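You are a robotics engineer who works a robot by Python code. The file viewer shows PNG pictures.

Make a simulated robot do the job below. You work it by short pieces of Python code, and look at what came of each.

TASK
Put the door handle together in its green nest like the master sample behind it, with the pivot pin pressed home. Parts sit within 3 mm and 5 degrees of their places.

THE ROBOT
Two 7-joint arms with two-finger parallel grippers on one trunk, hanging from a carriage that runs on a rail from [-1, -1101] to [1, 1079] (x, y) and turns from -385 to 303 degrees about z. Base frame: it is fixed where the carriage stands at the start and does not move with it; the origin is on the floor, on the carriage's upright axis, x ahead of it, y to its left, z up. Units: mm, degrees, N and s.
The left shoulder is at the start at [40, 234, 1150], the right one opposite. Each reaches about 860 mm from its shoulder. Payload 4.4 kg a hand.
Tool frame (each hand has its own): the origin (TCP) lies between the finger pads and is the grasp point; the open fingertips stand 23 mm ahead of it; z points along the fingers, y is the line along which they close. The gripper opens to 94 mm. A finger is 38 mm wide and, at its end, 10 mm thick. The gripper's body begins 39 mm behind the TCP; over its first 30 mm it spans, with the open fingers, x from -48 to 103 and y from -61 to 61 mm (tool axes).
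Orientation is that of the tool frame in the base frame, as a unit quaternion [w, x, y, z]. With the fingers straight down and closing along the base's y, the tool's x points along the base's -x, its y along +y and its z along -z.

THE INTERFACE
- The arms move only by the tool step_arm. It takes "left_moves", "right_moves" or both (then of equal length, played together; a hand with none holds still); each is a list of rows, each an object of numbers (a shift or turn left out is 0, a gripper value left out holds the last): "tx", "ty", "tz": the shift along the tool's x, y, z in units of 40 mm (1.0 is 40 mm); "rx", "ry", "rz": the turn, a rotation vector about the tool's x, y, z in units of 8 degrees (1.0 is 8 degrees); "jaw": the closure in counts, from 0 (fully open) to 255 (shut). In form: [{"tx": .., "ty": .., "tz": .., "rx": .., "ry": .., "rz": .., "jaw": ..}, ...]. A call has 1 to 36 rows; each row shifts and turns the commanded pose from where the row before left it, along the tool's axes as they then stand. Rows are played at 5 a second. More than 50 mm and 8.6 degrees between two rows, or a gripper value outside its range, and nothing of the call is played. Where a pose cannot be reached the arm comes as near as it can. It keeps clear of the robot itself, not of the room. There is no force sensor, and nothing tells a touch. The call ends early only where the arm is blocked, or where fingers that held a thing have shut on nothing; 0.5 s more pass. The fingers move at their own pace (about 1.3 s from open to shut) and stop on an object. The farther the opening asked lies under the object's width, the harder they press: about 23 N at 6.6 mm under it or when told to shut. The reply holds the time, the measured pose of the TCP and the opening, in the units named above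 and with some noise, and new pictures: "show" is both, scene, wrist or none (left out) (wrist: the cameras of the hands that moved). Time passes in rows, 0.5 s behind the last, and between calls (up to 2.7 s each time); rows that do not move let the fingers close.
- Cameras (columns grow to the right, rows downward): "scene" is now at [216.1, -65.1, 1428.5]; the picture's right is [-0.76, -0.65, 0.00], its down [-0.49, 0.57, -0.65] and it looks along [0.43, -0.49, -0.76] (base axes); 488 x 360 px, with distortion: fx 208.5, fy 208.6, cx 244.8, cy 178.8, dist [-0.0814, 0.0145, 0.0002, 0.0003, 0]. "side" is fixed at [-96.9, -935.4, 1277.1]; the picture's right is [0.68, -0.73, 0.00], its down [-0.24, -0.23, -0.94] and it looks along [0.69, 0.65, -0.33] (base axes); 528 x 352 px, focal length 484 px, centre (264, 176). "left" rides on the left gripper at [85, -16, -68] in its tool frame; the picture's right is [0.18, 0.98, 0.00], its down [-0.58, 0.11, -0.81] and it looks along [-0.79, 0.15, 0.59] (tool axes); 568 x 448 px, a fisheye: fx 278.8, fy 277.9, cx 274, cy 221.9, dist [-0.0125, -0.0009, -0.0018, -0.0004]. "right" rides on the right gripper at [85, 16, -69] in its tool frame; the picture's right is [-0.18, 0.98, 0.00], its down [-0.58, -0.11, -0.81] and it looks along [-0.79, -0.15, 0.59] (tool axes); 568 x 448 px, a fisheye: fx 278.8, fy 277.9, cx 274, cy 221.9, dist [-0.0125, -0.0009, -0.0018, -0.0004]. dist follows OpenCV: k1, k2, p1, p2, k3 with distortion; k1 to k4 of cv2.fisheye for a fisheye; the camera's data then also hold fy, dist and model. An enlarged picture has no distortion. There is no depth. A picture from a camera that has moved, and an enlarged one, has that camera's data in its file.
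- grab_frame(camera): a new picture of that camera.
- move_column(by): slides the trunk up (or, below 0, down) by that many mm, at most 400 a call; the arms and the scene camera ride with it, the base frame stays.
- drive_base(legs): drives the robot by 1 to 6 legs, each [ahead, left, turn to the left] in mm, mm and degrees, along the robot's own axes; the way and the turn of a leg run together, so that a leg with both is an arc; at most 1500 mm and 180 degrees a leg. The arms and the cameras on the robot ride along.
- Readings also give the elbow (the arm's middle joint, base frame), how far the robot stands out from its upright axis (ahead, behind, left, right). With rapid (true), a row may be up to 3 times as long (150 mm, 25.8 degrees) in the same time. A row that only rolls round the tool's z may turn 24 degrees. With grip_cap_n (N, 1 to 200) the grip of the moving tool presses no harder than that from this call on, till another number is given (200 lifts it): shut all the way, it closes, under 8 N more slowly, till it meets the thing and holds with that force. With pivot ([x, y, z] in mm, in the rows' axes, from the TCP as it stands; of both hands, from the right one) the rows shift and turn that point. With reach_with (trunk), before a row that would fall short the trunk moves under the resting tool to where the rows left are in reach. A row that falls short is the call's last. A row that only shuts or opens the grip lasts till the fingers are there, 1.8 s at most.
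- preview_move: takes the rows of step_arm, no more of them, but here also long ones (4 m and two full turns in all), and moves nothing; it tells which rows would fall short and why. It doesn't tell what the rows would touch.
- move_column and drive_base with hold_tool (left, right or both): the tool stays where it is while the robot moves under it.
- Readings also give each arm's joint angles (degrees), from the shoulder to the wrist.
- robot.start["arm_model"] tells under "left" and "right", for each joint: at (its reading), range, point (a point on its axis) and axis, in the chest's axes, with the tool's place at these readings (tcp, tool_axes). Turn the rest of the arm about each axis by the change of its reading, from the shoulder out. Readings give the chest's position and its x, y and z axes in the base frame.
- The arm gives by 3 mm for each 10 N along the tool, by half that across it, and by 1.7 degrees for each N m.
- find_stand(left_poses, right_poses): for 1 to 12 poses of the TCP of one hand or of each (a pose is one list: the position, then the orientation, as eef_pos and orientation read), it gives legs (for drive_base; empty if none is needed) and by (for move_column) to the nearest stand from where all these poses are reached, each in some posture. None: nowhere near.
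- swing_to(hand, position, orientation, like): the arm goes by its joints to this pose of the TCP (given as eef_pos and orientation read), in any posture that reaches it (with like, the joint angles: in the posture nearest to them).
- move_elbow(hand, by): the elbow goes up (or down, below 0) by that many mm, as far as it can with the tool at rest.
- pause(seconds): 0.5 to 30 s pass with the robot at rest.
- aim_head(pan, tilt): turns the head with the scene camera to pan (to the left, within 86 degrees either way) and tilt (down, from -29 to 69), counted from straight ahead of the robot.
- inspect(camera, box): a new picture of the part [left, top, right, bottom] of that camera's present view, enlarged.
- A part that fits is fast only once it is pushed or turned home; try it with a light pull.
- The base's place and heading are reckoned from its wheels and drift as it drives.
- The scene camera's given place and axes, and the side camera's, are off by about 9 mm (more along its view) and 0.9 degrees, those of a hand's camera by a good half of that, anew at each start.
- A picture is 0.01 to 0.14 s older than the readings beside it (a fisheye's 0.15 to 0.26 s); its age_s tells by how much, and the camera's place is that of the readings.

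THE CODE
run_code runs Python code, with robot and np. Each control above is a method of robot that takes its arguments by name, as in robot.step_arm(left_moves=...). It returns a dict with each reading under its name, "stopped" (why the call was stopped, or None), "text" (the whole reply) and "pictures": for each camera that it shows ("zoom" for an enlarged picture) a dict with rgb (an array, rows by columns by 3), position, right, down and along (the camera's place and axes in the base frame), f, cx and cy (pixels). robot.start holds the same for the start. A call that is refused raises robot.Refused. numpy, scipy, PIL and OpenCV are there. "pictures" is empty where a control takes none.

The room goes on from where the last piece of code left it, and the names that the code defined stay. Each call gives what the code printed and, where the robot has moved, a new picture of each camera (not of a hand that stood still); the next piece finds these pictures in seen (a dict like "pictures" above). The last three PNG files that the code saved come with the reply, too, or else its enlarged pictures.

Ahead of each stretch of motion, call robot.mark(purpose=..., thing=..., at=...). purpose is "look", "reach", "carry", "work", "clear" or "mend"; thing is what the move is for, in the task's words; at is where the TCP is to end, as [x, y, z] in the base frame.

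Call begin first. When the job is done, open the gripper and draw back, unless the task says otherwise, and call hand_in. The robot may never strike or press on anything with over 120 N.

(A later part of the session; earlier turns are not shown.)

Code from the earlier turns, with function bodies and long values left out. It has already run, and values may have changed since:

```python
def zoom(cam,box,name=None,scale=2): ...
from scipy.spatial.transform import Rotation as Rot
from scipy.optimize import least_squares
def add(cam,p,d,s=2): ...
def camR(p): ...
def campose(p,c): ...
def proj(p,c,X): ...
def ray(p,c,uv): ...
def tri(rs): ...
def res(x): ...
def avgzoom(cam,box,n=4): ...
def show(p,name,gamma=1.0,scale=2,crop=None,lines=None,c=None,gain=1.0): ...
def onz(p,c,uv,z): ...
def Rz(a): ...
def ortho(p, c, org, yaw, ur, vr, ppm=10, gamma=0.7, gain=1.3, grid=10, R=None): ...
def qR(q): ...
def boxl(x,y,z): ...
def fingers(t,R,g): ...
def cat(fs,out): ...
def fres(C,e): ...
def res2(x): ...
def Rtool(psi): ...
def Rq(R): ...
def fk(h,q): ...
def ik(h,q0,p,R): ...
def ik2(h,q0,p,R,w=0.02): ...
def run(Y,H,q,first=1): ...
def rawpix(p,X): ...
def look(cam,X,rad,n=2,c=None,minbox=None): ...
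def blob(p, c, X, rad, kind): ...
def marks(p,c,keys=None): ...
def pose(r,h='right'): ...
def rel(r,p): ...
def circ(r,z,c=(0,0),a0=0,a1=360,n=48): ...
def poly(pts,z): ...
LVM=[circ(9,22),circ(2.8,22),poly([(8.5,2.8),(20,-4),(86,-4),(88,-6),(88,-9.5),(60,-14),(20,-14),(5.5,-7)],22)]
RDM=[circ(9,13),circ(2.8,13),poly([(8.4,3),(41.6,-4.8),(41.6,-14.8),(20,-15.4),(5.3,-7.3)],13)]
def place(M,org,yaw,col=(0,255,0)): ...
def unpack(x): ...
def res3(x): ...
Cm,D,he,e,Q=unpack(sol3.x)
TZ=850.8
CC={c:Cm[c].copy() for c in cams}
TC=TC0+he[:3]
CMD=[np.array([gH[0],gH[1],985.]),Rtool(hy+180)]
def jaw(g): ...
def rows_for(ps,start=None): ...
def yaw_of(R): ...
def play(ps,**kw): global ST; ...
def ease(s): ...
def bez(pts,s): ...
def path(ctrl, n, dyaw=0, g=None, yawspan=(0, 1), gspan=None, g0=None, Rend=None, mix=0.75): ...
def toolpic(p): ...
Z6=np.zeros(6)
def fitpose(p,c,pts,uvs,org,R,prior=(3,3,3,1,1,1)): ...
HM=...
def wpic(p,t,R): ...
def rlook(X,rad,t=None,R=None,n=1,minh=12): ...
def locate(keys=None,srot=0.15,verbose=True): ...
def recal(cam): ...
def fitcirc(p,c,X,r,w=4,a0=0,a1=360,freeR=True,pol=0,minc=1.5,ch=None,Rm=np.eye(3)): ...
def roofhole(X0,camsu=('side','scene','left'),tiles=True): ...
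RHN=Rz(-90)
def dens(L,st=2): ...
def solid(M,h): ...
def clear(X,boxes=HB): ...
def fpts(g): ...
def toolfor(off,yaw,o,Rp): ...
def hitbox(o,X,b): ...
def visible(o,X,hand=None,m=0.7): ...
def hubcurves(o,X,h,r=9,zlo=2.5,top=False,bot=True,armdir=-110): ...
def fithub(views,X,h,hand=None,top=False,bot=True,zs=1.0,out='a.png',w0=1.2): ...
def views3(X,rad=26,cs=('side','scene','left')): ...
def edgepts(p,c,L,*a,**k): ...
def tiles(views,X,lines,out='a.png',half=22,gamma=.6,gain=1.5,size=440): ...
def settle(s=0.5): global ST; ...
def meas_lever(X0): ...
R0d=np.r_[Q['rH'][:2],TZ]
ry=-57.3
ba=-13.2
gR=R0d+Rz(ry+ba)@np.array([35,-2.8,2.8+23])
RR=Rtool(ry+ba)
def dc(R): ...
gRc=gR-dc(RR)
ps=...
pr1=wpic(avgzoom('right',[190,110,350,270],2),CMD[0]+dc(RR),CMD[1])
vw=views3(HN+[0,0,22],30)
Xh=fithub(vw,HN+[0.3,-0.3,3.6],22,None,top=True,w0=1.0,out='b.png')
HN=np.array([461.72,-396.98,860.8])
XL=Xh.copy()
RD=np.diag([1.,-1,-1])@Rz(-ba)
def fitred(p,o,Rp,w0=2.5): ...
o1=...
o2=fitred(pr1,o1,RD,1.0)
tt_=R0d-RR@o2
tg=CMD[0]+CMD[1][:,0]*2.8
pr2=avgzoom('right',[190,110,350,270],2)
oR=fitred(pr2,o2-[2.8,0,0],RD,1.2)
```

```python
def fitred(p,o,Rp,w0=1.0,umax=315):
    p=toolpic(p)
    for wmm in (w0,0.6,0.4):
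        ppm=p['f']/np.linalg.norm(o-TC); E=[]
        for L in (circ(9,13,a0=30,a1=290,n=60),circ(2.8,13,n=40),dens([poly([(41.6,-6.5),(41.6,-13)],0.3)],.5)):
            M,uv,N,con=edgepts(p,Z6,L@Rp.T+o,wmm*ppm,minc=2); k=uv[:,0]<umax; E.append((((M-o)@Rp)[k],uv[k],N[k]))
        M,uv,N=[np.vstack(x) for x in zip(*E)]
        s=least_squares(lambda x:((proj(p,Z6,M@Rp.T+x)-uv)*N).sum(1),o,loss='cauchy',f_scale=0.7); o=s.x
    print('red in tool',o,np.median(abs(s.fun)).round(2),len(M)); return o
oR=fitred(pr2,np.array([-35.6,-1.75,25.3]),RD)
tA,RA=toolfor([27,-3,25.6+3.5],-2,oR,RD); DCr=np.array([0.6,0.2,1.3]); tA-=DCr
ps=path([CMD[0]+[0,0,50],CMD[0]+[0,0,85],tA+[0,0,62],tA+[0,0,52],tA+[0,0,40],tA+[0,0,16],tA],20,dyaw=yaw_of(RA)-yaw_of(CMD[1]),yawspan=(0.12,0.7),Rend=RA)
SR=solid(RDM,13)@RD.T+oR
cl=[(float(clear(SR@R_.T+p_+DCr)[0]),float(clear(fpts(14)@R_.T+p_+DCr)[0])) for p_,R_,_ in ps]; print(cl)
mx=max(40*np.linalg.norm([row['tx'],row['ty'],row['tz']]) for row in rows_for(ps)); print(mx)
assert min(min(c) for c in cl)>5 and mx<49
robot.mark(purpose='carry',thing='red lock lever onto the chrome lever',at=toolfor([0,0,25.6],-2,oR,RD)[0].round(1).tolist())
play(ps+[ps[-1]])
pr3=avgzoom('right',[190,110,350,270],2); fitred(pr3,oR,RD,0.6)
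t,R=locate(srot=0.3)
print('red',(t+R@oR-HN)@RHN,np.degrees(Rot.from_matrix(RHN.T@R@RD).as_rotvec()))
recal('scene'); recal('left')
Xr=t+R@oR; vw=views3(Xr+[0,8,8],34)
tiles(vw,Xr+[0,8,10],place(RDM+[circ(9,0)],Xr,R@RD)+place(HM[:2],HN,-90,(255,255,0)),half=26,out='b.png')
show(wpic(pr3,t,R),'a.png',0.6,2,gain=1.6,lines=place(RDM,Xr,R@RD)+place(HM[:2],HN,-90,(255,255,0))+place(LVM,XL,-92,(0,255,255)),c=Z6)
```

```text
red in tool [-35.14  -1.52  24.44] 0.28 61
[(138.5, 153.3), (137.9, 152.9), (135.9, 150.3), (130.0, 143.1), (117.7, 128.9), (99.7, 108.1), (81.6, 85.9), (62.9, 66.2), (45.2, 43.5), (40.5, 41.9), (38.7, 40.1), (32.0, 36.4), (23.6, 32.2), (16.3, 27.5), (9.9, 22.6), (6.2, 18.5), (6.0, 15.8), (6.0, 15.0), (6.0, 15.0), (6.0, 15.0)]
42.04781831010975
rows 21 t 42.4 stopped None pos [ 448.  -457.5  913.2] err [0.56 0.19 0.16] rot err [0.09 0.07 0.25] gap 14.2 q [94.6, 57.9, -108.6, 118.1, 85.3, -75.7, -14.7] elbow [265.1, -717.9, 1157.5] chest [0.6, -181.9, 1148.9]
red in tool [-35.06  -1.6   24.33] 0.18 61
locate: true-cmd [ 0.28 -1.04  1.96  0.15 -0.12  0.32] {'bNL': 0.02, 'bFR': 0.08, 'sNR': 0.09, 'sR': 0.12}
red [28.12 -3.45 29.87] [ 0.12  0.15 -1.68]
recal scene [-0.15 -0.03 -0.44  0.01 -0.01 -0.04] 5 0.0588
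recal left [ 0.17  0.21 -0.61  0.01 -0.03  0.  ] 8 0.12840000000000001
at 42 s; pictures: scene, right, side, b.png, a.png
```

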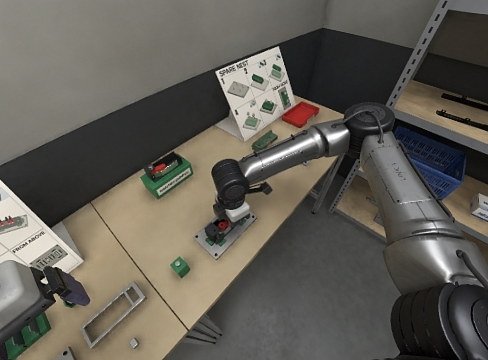

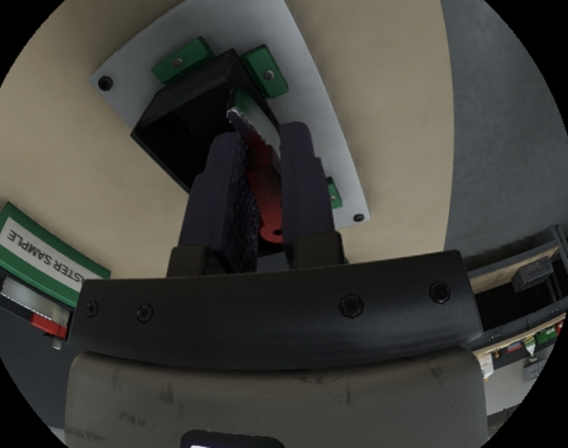

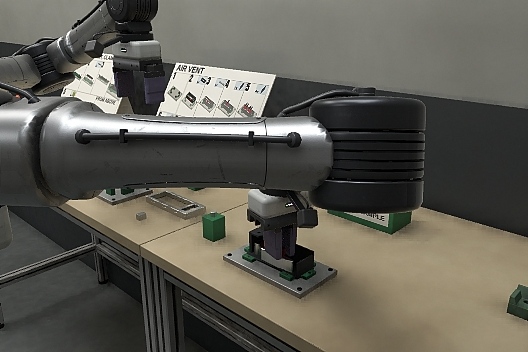

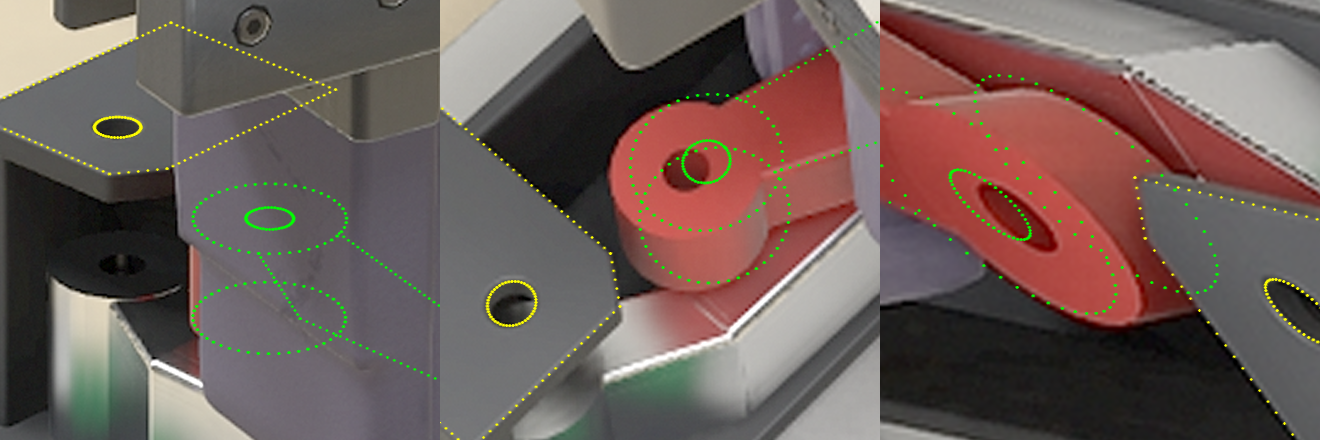

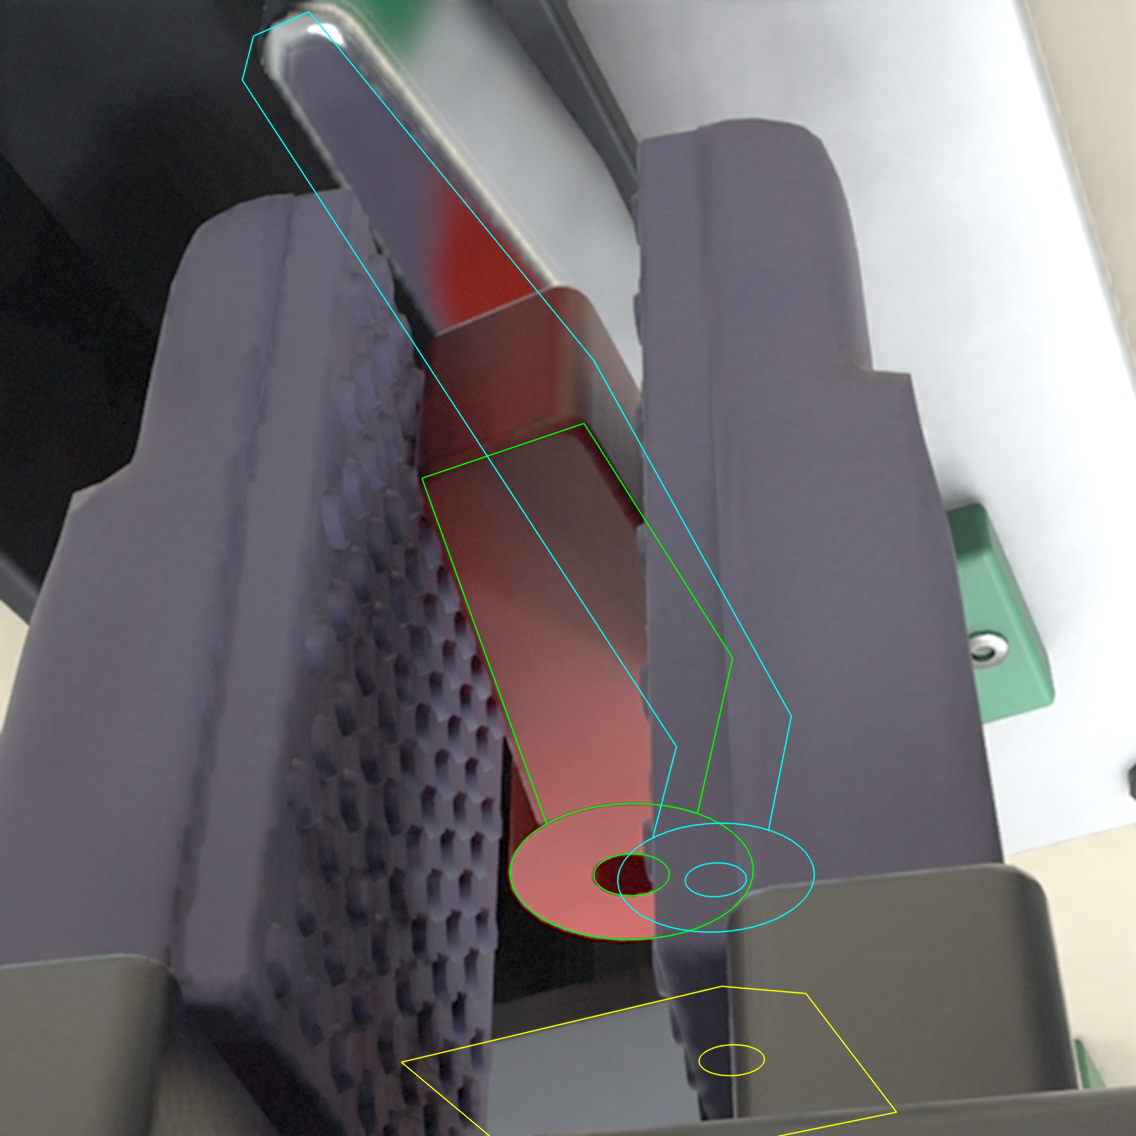

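```python
def tri_hole(vw,X0,r=2.8,wmm=1.2,outer=None):
    rs=[]
    for p,c in vw:
        ppm=p['f']/((X0-campose(p,c)[0])@campose(p,c)[1][:,2])
        X,rr,e=fitcirc(p,c,X0,r,w=max(3,wmm*ppm),pol=1,minc=0.3,ch=[1,0,0]); 
        if X is None: print('none'); continue
        print('  ',(X-HN)@RHN,round(rr,2),round(e,2)); rs.append(ray(p,c,proj(p,c,X)))
    X=tri(rs); print('tri',(X-HN)@RHN,[round(float(np.linalg.norm(np.cross(X-o,d))),2) for o,d in rs]); return X,rs
X1,rs=tri_hole(vw[1:],HN+RHN@np.array([26,-2,41.5]))
X2,rs2=tri_hole(vw,HN+[0,0,44],2.95,0.6); X2,rs2=tri_hole(vw[1:],HN+[0,0,44],2.95,0.6)
rh=ray(wpic(pr3,t,R),Z6,proj(toolpic(pr3),Z6,oR+RD@[0,0,13]))
X3=tri(rs+[rh]); print((X3-HN)@RHN,[round(float(np.linalg.norm(np.cross(X3-o,d))),2) for o,d in rs+[rh]])
for uv in ((500,1052),(660,1014)): print('roof edge from hand cam',(onz(wpic(pr3,t,R),Z6,np.array(uv)/2,HN[2]+43.8)-HN)@RHN)
for uv in ((500,1003),(650,970)): 
    o,d=ray(wpic(pr3,t,R),Z6,np.array(uv)/2); print('roof underside edge',(o+d*((HN[1]-12)-o[1])/d[1]-HN)@RHN)
t2,R2=locate(srot=2.0)
for uv in ((500,1052),(660,1014)): print('roof edge from hand cam',(onz(wpic(pr3,t2,R2),Z6,np.array(uv)/2,HN[2]+43.8)-HN)@RHN)
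rh=ray(wpic(pr3,t2,R2),Z6,proj(toolpic(pr3),Z6,oR+RD@[0,0,13]))
X3=tri(rs+[rh]); print((X3-HN)@RHN,[round(float(np.linalg.norm(np.cross(X3-o,d))),2) for o,d in rs+[rh]])
Xr=X1-[0,0,13]
tiles(vw,Xr+[0,8,10],place(RDM+[circ(9,0)],Xr,R@RD)+place(HM[:2]+[poly([(-15.6,-9.7),(8,-9.7),(12,-4),(12,25.7)],40)],HN,-90,(255,255,0))+place(LVM,XL,-92,(0,255,255)),half=26,out='b.png')
```

```text
[26.24 -1.85 41.5 ] 2.78 0.01
   [27.72 -2.34 41.5 ] 2.77 0.03
tri [25.55 -2.88 43.51] [0.12, 0.12]
   [ 0.09 -0.21 44.  ] 2.86 0.25
   [ 0.03  0.04 44.  ] 3.02 0.27
   [-0.07  0.02 44.  ] 2.97 0.02
tri [-0.01  0.01 43.94] [0.09, 0.07, 0.03]
   [ 0.03  0.04 44.  ] 3.02 0.27
   [-0.07  0.02 44.  ] 2.97 0.02
tri [ 0.05  0.07 43.89] [0.02, 0.02]
[26.47 -2.51 42.06] [0.58, 0.44, 0.45]
roof edge from hand cam [ 9.63 17.38 43.8 ]
roof edge from hand cam [ 9.71  2.42 43.8 ]
roof underside edge [12.   16.24 40.52]
roof underside edge [12.    2.24 40.87]
locate: true-cmd [ 0.05 -1.13  1.83  0.28 -0.42  0.33] {'bNL': 0.02, 'bFR': 0.05, 'sNR': 0.06, 'sR': 0.08}
roof edge from hand cam [ 9.42 17.34 43.8 ]
roof edge from hand cam [ 9.64  2.29 43.8 ]
[26.45 -2.56 42.05] [0.6, 0.44, 0.53]
at 42 s; pictures: b.png
```

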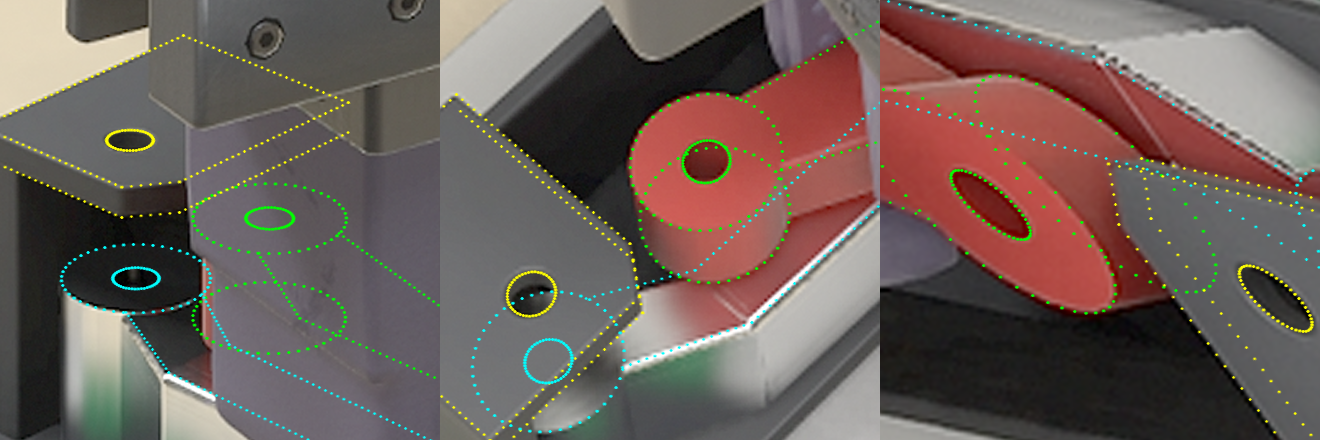

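```python
settle()
def side_sil(p,c,X,z0,z1,w=1.5):
    # offset of the red hub's left silhouette, along the camera's right
    o=campose(p,c)[0]; a=np.degrees(np.arctan2(*(o-X)[1::-1])); u=Rz(a-90)[:,0]; ppm=p['f']/((X-o)@campose(p,c)[1][:,2])
    M,uv,N,con=edgepts(p,c,np.array([X+9*u+[0,0,z] for z in np.linspace(z0,z1,12)]),w*ppm,pol=1,ch=[1,-.5,-.5],minc=1)
    if len(M)==0: return None
    return np.median(((np.atleast_2d(uv)-proj(p,c,M))*N).sum(1))/ppm,-u,len(M)
def meas_red(X0):
    t,R=locate(srot=0.3); recal('scene'); recal('left')
    vw=views3(X0+[0,8,-5],34)
    X1,rs=tri_hole(vw[1:],X0); X2,_=tri_hole(vw[1:],HN+[0,0,44],2.95,0.6)
    pr=avgzoom('right',[190,110,350,270],2); o_=fitred(pr,oR,RD,0.6)
    rh=ray(wpic(pr,t,R),Z6,proj(toolpic(pr),Z6,o_+RD@[0,0,13]))
    X3=tri(rs+[rh]); print('three rays',(X3-HN)@RHN,[round(float(np.linalg.norm(np.cross(X3-o,d))),2) for o,d in rs+[rh]],'in tool',(X3-[0,0,13]-t)@R)
    print('side silhouette',side_sil(*vw[0],X3-[0,0,13],1,6))
    Xr=X3-[0,0,13]
    tiles(vw,Xr+[0,8,10],place(RDM+[circ(9,0)],Xr,R@RD)+place(HM[:2]+[poly([(-15.6,-9.7),(8,-9.7),(12,-4),(12,25.7)],40)],HN,-90,(255,255,0))+place(LVM,XL,-92,(0,255,255)),half=26,out='b.png')
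    return t,R,Xr,vw,pr
t,R,Xr,vw,pr3=meas_red(HN+RHN@np.array([26.3,-2,41.8]))
```

```text
t 42.9 err [0.66 0.19 0.36] [ 0.16 -0.02  0.41] gap 14.2
locate: true-cmd [ 1.   -0.45  1.69  0.18 -0.2   0.33] {'bNL': 0.02, 'bFR': 0.07, 'sNR': 0.06, 'sR': 0.11}
recal scene [-0.18 -0.05 -0.47  0.01 -0.02 -0.03] 5 0.06
recal left [ 0.19  0.15 -0.69  0.02 -0.03  0.01] 8 0.1464
   [26.12 -1.73 41.8 ] 2.77 0.03
   [25.99 -1.82 41.8 ] 2.75 0.0
tri [26.15 -1.74 41.69] [0.05, 0.05]
   [ 0.05  0.03 44.  ] 3.01 0.27
   [-0.07  0.01 44.  ] 2.97 0.24
tri [ 0.09  0.08 43.85] [0.01, 0.01]
red in tool [-34.99  -1.6   24.29] 0.23 61
three rays [26.12 -1.83 41.68] [0.14, 0.04, 0.18] in tool [-36.71  -2.01  25.4 ]
side silhouette (np.float64(-0.39358877135195536), array([ 0.68, -0.74, -0.  ]), 11)
at 43 s; pictures: scene, side, b.png
```

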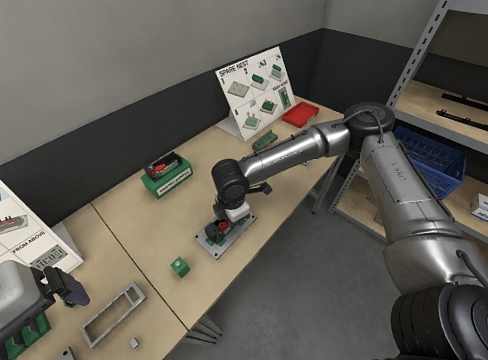

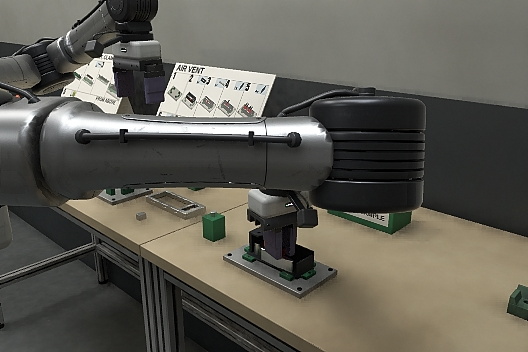

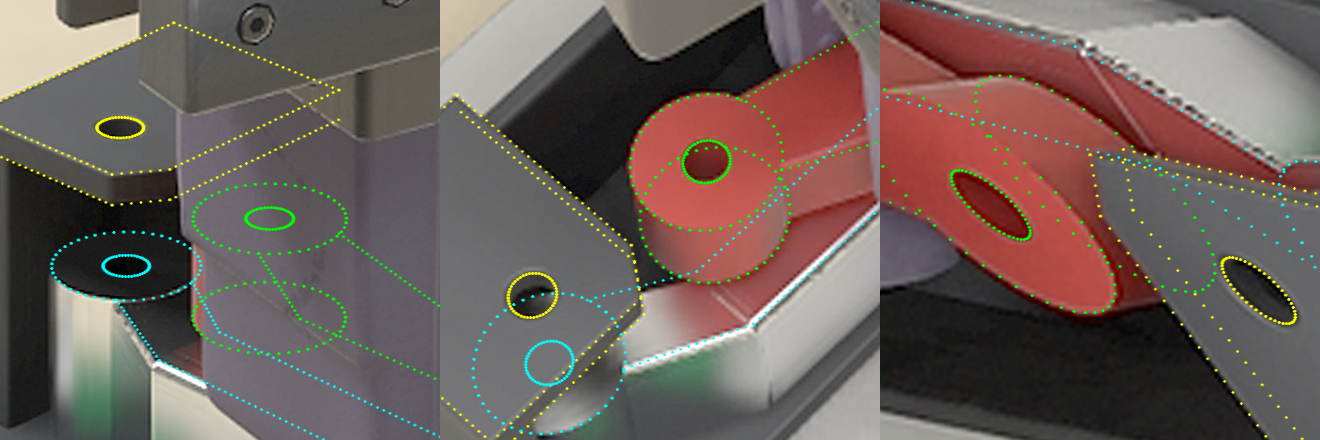

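```python
oR2=np.array([-36.71,-2.01,25.4])
d=RHN@np.array([-3.0,0,-2.6])
play(path([CMD[0]+d*[.2,.2,.9],CMD[0]+d],3,mix=1.0)); settle()
t,R,Xr,vw,pr4=meas_red(HN+RHN@np.array([23.1,-1.8,39.1]))
```

```text
rows 3 t 43.8 stopped None pos [ 447.8 -455.6  909.7] err [ 0.36 -0.91 -0.74] rot err [ 0.14 -0.18  0.34] gap 14.2 q [94.2, 57.5, -108.6, 118.2, 84.8, -75.5, -14.0] elbow [268.7, -715.2, 1159.6] chest [0.8, -182.2, 1148.9]
t 44.3 err [ 0.36 -0.81 -0.74] [ 0.16 -0.02  0.34] gap 14.2
locate: true-cmd [ 0.59 -0.4   1.45  0.17 -0.24  0.33] {'bNL': 0.02, 'bFR': 0.08, 'sNR': 0.07, 'sR': 0.12}
recal scene [-0.24  0.02 -0.62  0.03 -0.01 -0.06] 6 0.0516
recal left [ 0.3   0.24 -0.65  0.02 -0.03  0.01] 8 0.12
   [23.03 -2.34 39.1 ] 2.77 0.05
   [22.81 -2.32 39.1 ] 2.74 0.01
tri [23.11 -2.23 38.83] [0.0, 0.0]
   [-0.06 -0.03 44.  ] 3.05 0.26
   [-0.09  0.   44.  ] 2.95 0.25
tri [-0.04  0.   43.95] [0.01, 0.01]
red in tool [-35.06  -1.63  24.35] 0.21 61
three rays [23.1  -2.28 38.82] [0.06, 0.05, 0.11] in tool [-36.67  -1.96  25.42]
side silhouette (np.float64(-0.19715606754560083), array([ 0.68, -0.73, -0.  ]), 11)
at 44 s; pictures: scene, right, side, b.png
```

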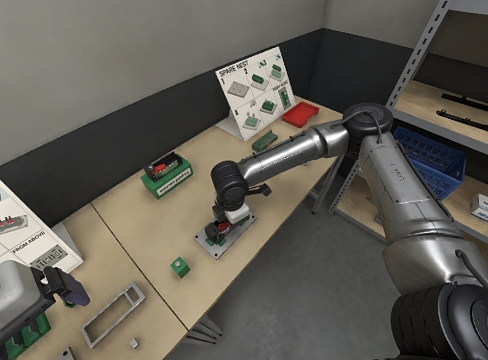

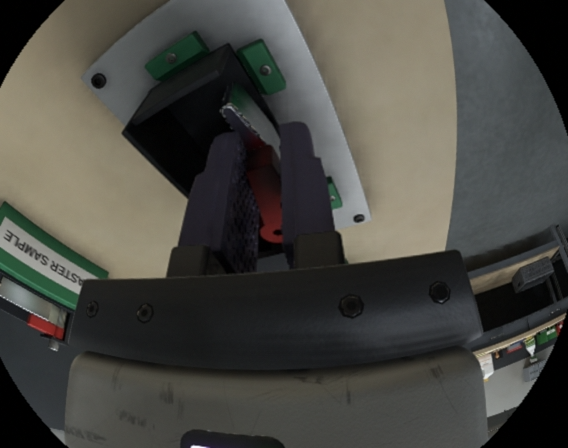

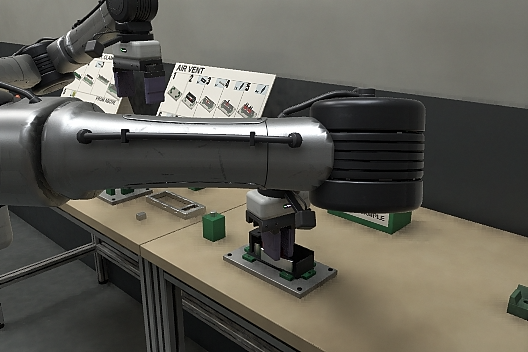

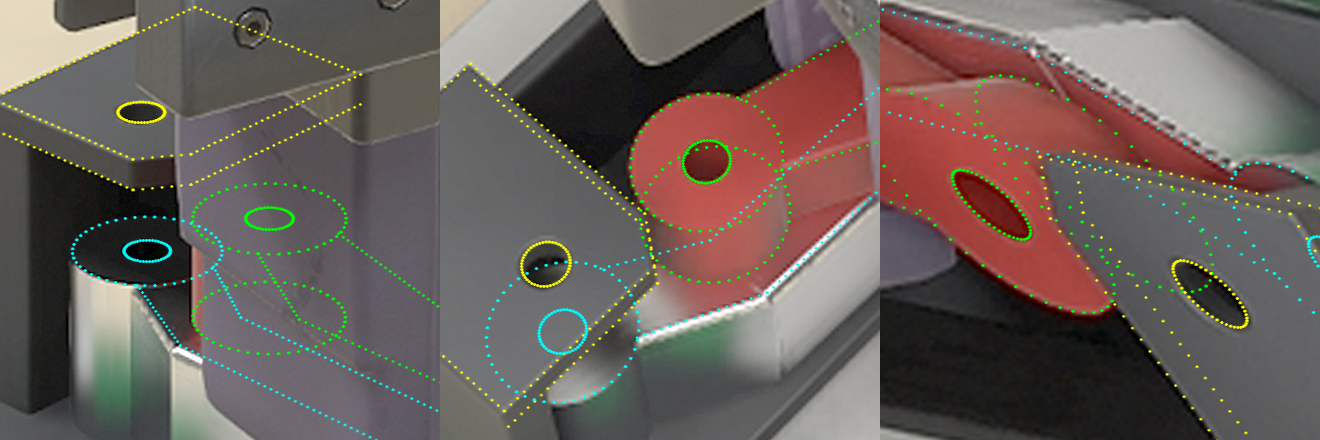

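```python
d=RHN@np.array([-20.0,0.5,0.3])
play(path([CMD[0]+d*[.3,0,1],CMD[0]+d*[.7,.3,1],CMD[0]+d],8,mix=0.9)); settle()
def meas_red2():
    global XLm
    t,R=locate(srot=0.3); recal('scene'); recal('left')
    pr=avgzoom('right',[190,110,350,270],3)
    Xr=t+R@oR2; print('red from hand',(Xr-HN)@RHN,np.degrees(Rot.from_matrix(RHN.T@R@RD).as_rotvec()))
    vw=views3(HN+[0,0,28],34)
    X2,_=tri_hole(vw[1:],HN+[0,0,44],2.95,0.8)
    LL=place(RDM+[circ(9,0)],Xr,R@RD)+place(HM[:2],HN,-90,(255,255,0))+place(LVM[2:]+[circ(9,0)],XL,-92,(0,255,255))
    tiles(vw,HN+[0,-4,30],LL,half=24,out='b.png')
    return t,R,Xr,vw,pr,LL
t,R,Xr,vw,pr5,LL=meas_red2()
show(wpic(pr5,t,R),'a.png',0.6,1,gain=1.6,lines=LL,c=Z6)
```

```text
rows 8 t 46.2 stopped None pos [ 448.3 -433.6  910.8] err [0.36 1.09 0.06] rot err [ 0.14 -0.18 -0.07] gap 14.2 q [93.6, 54.8, -107.9, 118.4, 84.6, -75.7, -10.6] elbow [283.8, -702.9, 1156.1] chest [0.8, -182.2, 1148.9]
t 46.7 err [0.36 1.19 0.06] [ 0.23 -0.11 -0.07] gap 14.2
locate: true-cmd [ 0.52 -0.29  1.19  0.15 -0.29 -0.12] {'bNL': 0.0, 'bFR': 0.07, 'sNR': 0.03, 'sR': 0.11}
recal scene [-0.14 -0.06 -0.55 -0.01 -0.01  0.01] 5 0.041999999999999996
recal left [ 0.28  0.3  -0.64  0.02 -0.04  0.02] 8 0.1212
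red from hand [ 3.06 -1.5  25.89] [ 0.29  0.15 -2.12]
   [-0.43 -0.12 44.  ] 3.09 0.25
   [-0.17  0.07 44.  ] 2.89 0.21
tri [-0.47 -0.12 44.23] [0.1, 0.1]
at 47 s; pictures: scene, right, side, b.png, a.png
```

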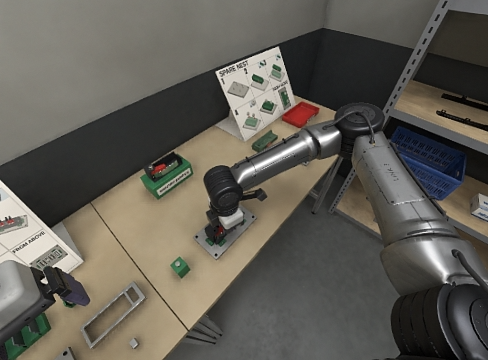

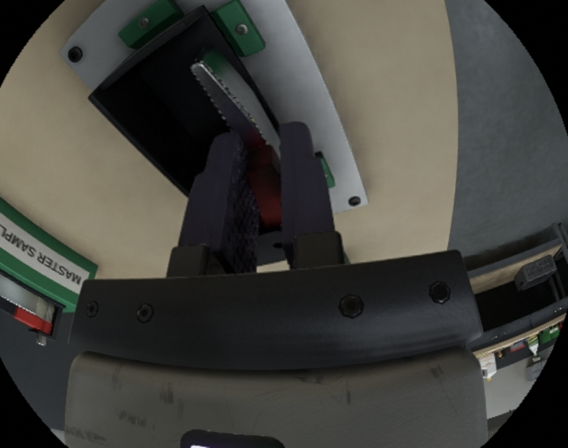

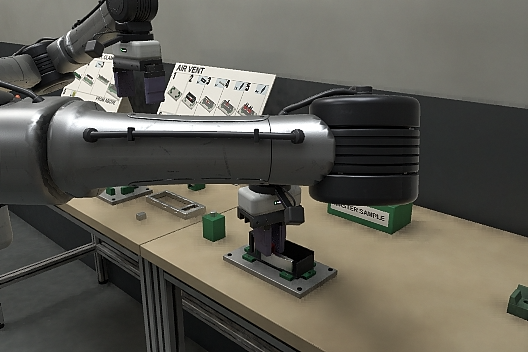

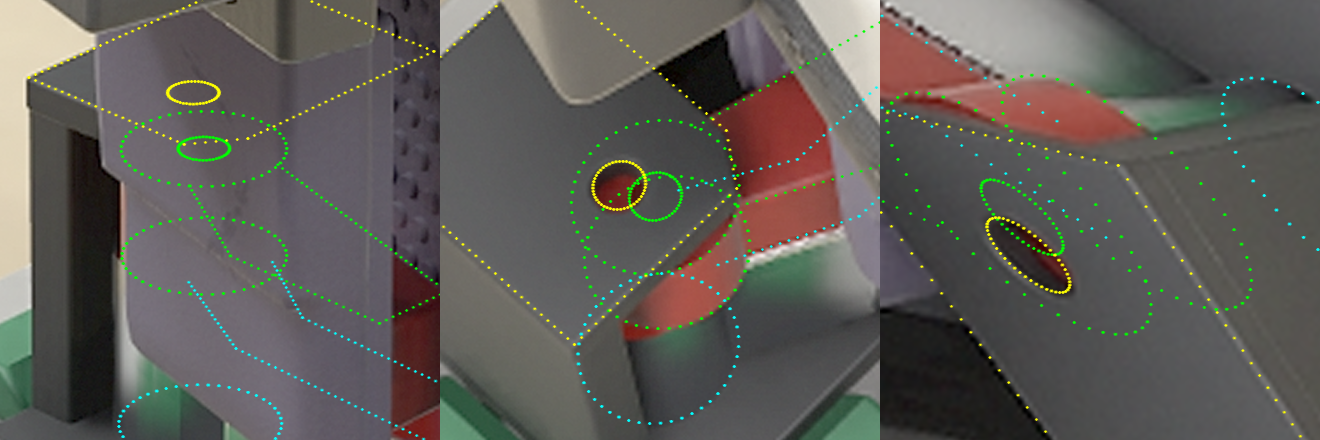

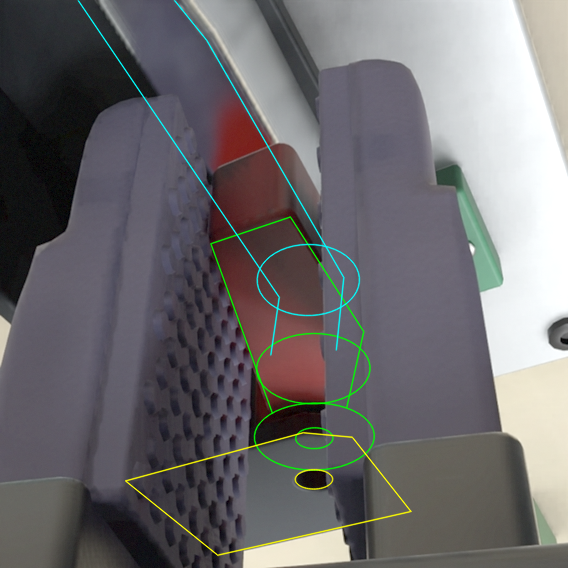

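```python
d=RHN@np.array([-3.4,1.3,0.0])
play(path([CMD[0]+d],3,mix=1.0)); settle()
t,R,Xr,vw,pr5,LL=meas_red2()
show(wpic(avgzoom('right',[250,215,305,270],4),t,R),'a.png',0.55,1,gain=2.2,lines=LL[1:2]+LL[4:6],c=Z6)
tiles(vw,HN+[0,-2,34],[],half=16,out='c.png',gain=2)
```

```text
rows 3 t 47.7 stopped None pos [ 448.2 -432.3  910.3] err [-1.04 -1.01 -0.44] rot err [ 0.16 -0.02 -0.07] gap 14.2 q [93.6, 54.4, -107.8, 118.3, 84.8, -75.8, -10.3] elbow [285.0, -702.5, 1156.8] chest [0.6, -181.9, 1148.8]
t 48.2 err [-0.94 -1.11 -0.44] [ 0.23 -0.11 -0.07] gap 14.2
locate: true-cmd [-0.44 -0.84  1.26  0.15 -0.26 -0.11] {'bNL': 0.0, 'bFR': 0.07, 'sNR': 0.04, 'sR': 0.11}
recal scene [-0.03 -0.08 -0.32  0.   -0.02 -0.01] 5 0.06839999999999999
recal left [ 0.25  0.27 -0.68  0.02 -0.04  0.03] 8 0.1404
red from hand [ 0.2  -1.18 25.95] [ 0.25  0.16 -2.11]
   [-0.22 -0.01 44.  ] 3.07 0.2
   [-0.19  0.09 44.  ] 2.85 0.24
tri [-0.21  0.04 43.99] [0.05, 0.05]
at 48 s; pictures: scene, side, b.png, a.png, c.png
```

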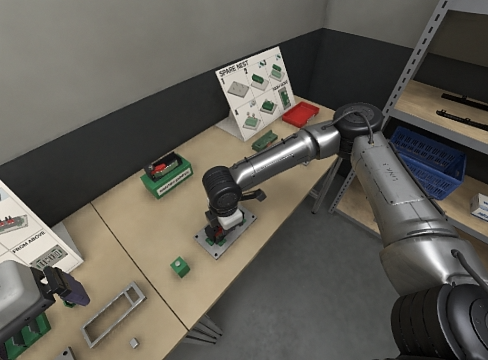

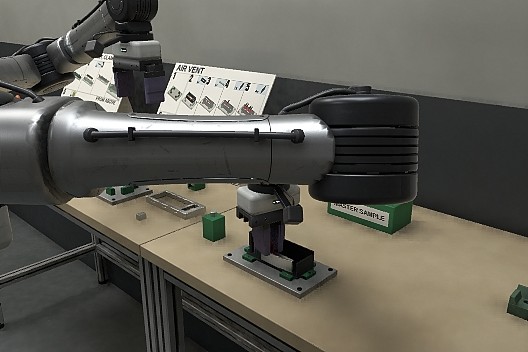

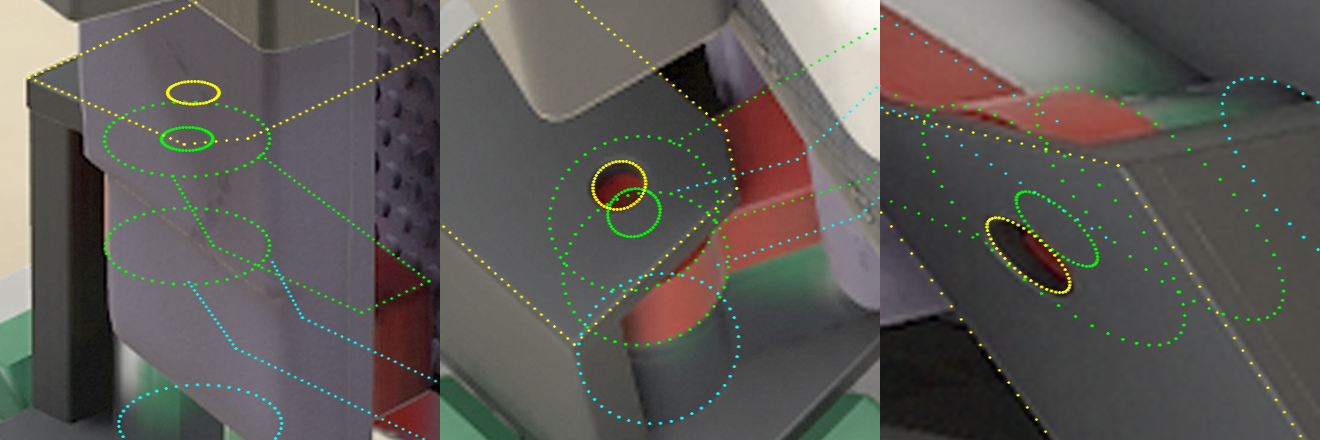

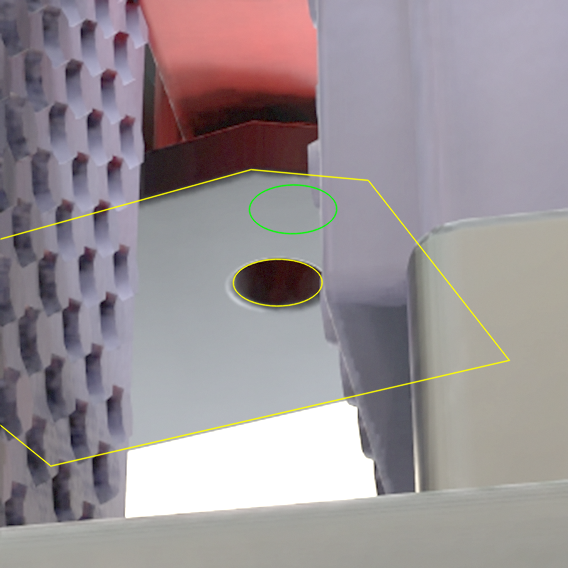

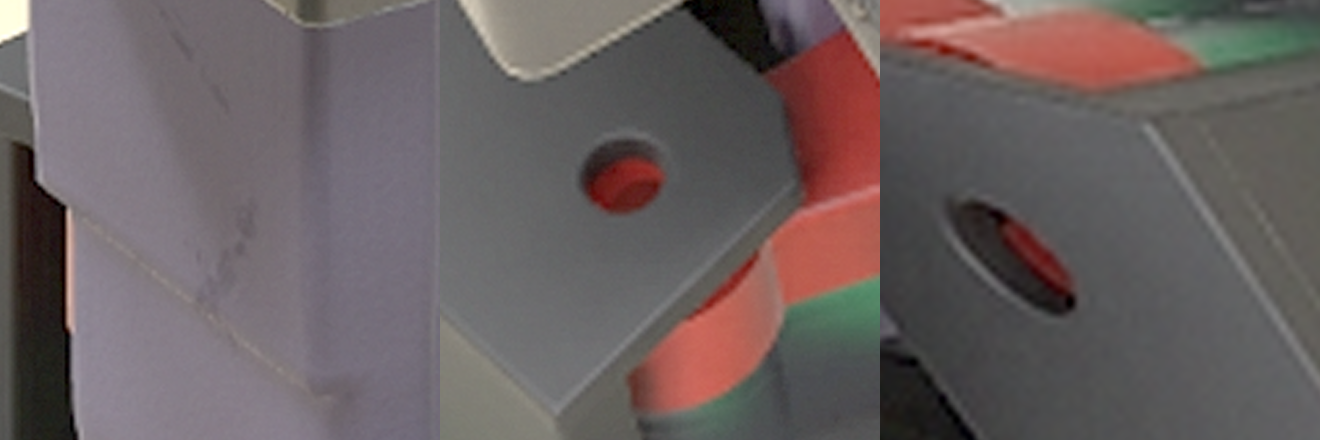

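```python
HN=HN+RHN@np.array([-0.2,0.03,0])
d=RHN@np.array([-0.5,1.2,0.0])
play(path([CMD[0]+d],2,mix=1.0)); settle()
t,R,Xr,vw,pr5,LL=meas_red2()
tiles(vw,HN+[0,-2,34],[],half=16,out='c.png',gain=2)
```

```text
rows 2 t 48.7 stopped None pos [ 450.2 -431.2  911.5] err [-0.24 -0.41  0.76] rot err [ 0.09  0.07 -0.07] gap 14.2 q [93.6, 54.3, -107.8, 117.9, 84.9, -75.8, -10.6] elbow [283.9, -701.1, 1155.4] chest [0.5, -182.0, 1148.9]
t 49.2 err [-0.24 -0.21  0.76] [ 0.    0.   -0.07] gap 14.2
locate: true-cmd [-0.04 -1.8   1.31  0.05 -0.12 -0.11] {'bNL': 0.02, 'bFR': 0.06, 'sNR': 0.06, 'sR': 0.12}
recal scene [-0.04 -0.09 -0.34  0.   -0.01 -0.01] 5 0.054
recal left [ 0.29  0.24 -0.71  0.02 -0.03  0.01] 8 0.132
red from hand [ 0.91  0.33 25.91] [ 0.12  0.05 -2.11]
   [-0.07 -0.08 44.  ] 3.1 0.24
   [ 0.01  0.11 44.  ] 2.87 0.24
tri [-0.05  0.01 44.02] [0.09, 0.09]
at 49 s; pictures: scene, side, b.png, c.png
```

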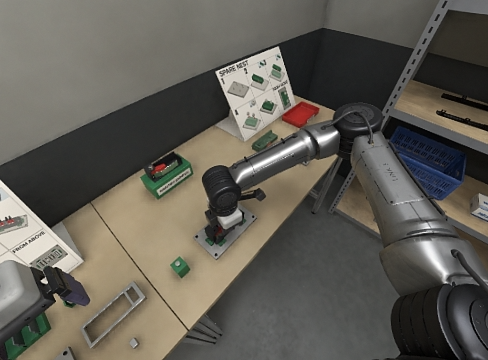

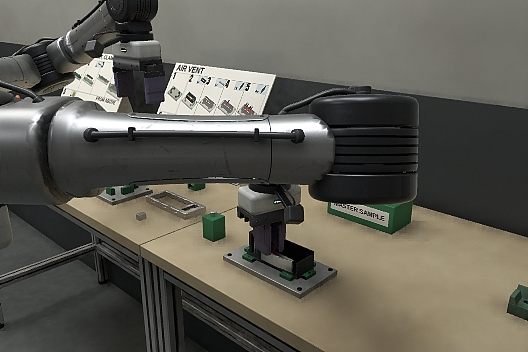

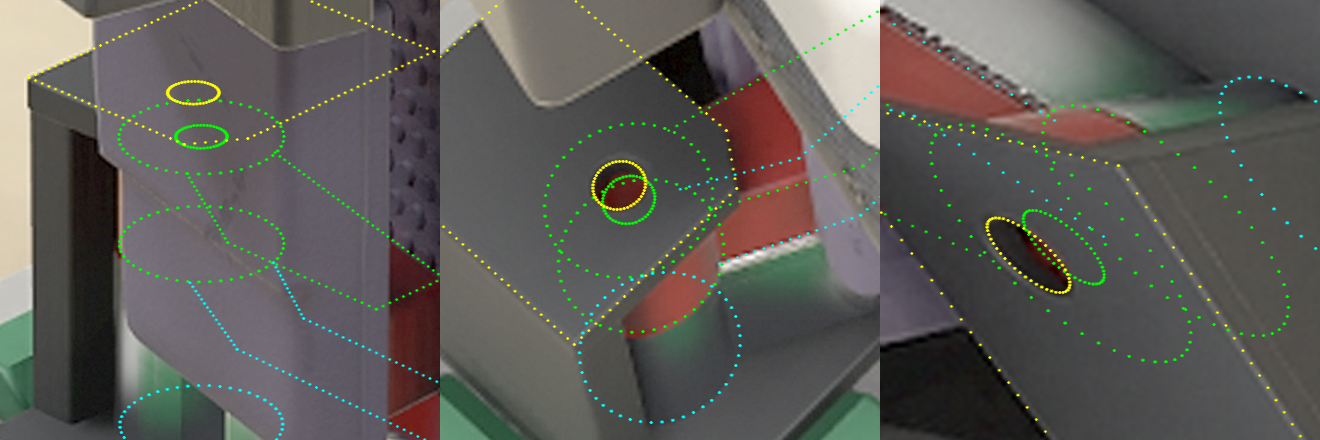

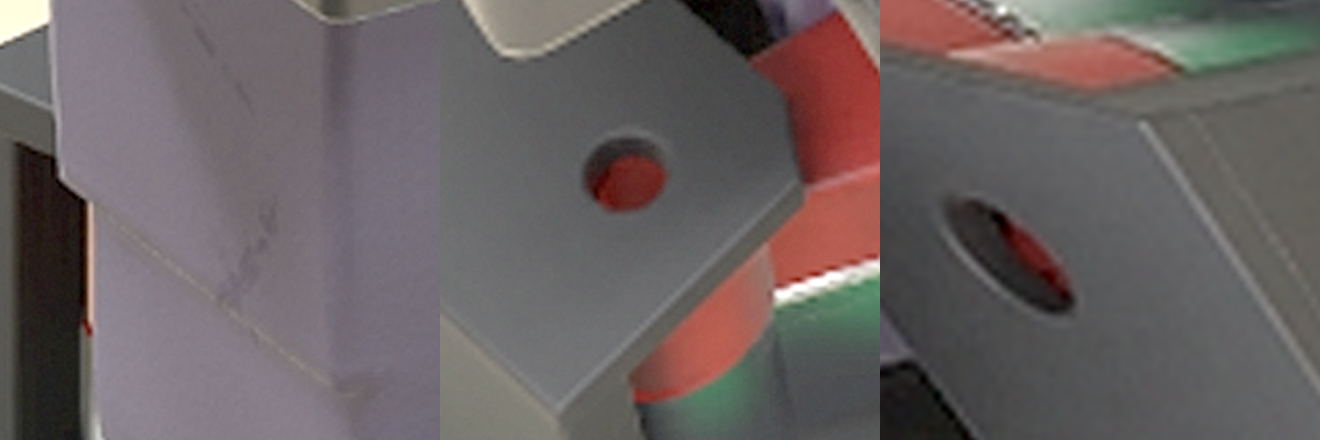

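```python
d=RHN@np.array([-1.0,-0.1,0.0])
play(path([CMD[0]+d],2,mix=1.0)); settle()
t,R,Xr,vw,pr5,LL=meas_red2()
tiles(vw,HN+[0,-2,34],[],half=16,out='c.png',gain=2)
```

```text
rows 2 t 49.8 stopped None pos [ 450.2 -430.3  911.1] err [-0.14 -0.51  0.36] rot err [ 0.    0.   -0.07] gap 14.2 q [93.5, 54.1, -107.7, 117.9, 84.8, -75.8, -10.4] elbow [284.9, -702.0, 1154.6] chest [0.5, -182.0, 1148.9]
t 50.3 err [-0.24 -0.41  0.36] [ 0.    0.   -0.07] gap 14.2
locate: true-cmd [ 0.05 -1.34  1.32  0.06 -0.12 -0.11] {'bNL': 0.02, 'bFR': 0.06, 'sNR': 0.07, 'sR': 0.13}
recal scene [-0.08 -0.09 -0.34  0.   -0.01 -0.01] 5 0.05039999999999999
recal left [ 0.24  0.16 -0.67  0.02 -0.03 -0.01] 8 0.126
red from hand [-0.55  0.32 25.92] [ 0.12  0.06 -2.11]
   [-0.09 -0.04 44.  ] 3.04 0.28
   [-0.2   0.02 44.  ] 2.93 0.25
tri [-0.04  0.06 43.82] [0.02, 0.02]
at 50 s; pictures: scene, side, b.png, c.png
```

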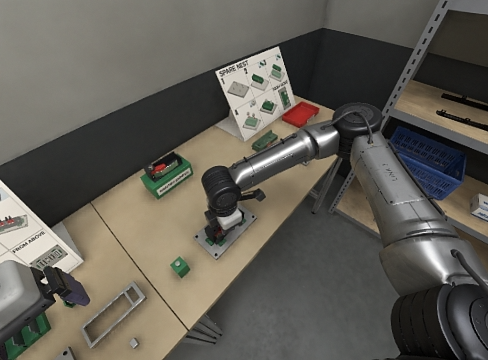

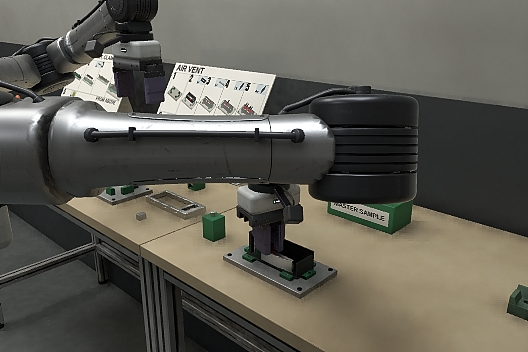

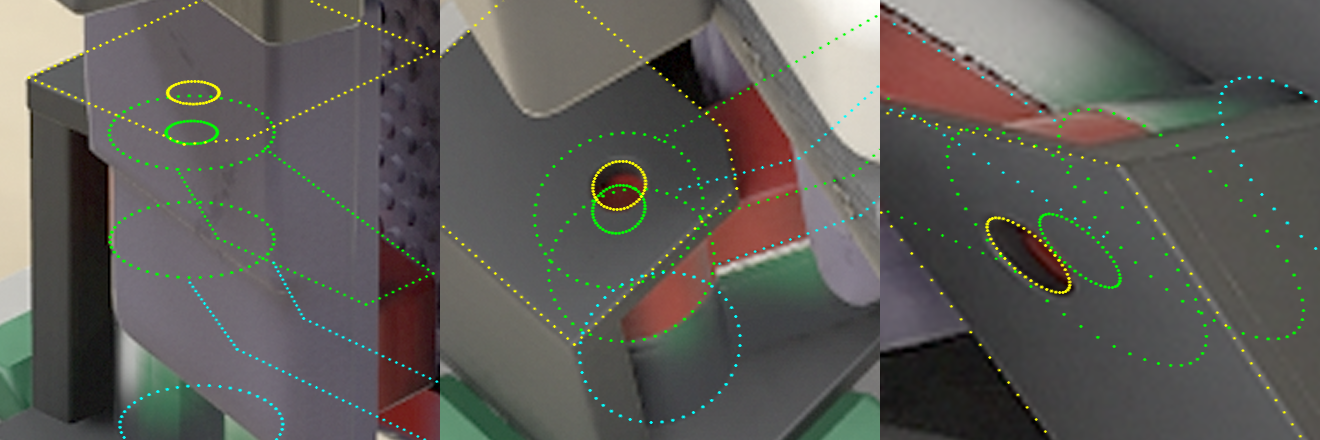

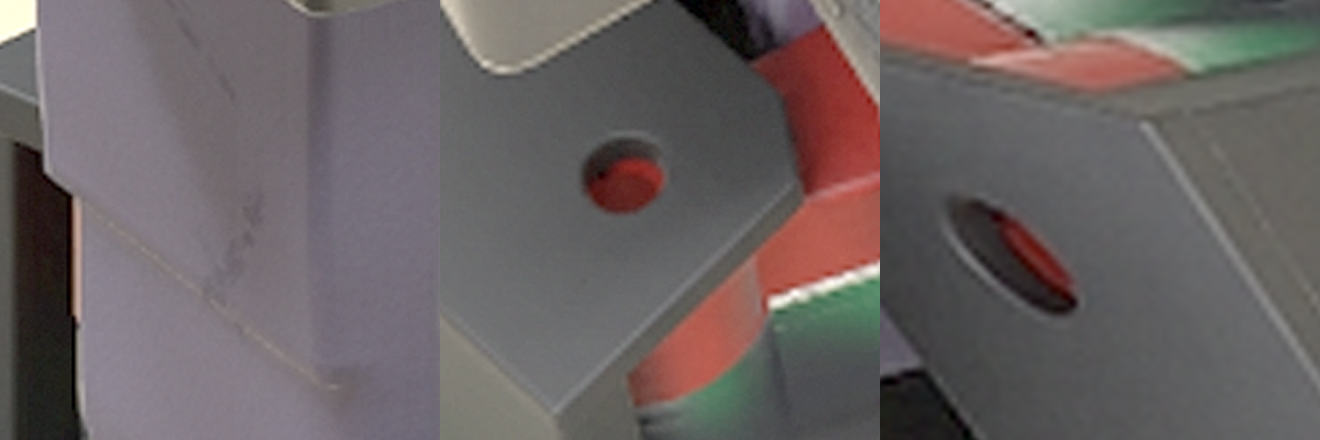

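```python
robot.mark(purpose='clear',thing='red lock lever',at=(CMD[0]+[0,0,35]).round(1).tolist())
play([(CMD[0],CMD[1],23)])
t,R,Xr,vw,pr6,LL=meas_red2()
show(wpic(pr6,t,R),'a.png',0.6,1,gain=1.6,lines=LL[2:3]+LL[4:6],c=Z6)
tiles(vw,HN+[0,-2,34],[],half=16,out='c.png',gain=2)
```

```text
rows 1 t 51.1 stopped None pos [ 450.1 -431.7  910.1] err [-0.24 -1.91 -0.64] rot err [ 0.    0.   -0.07] gap 22.2 q [93.4, 54.1, -107.8, 117.9, 84.7, -75.7, -10.4] elbow [284.1, -703.4, 1155.3] chest [0.6, -182.0, 1148.9]
locate: true-cmd [ 0.02 -1.32  0.19  0.06 -0.11 -0.11] {'bNL': 0.02, 'bFR': 0.06, 'sNR': 0.07, 'sR': 0.13}
recal scene [-0.05 -0.06 -0.32  0.01 -0.02 -0.01] 5 0.07079999999999999
recal left [ 0.3   0.27 -0.71  0.02 -0.04  0.03] 8 0.13799999999999998
red from hand [-0.57  0.28 24.8 ] [ 0.11  0.06 -2.11]
   [-0.13 -0.03 44.  ] 3.03 0.22
   [-0.17  0.   44.  ] 2.89 0.25
tri [-0.11  0.01 43.94] [0.01, 0.01]
at 51 s; pictures: scene, right, side, b.png, a.png, c.png
```

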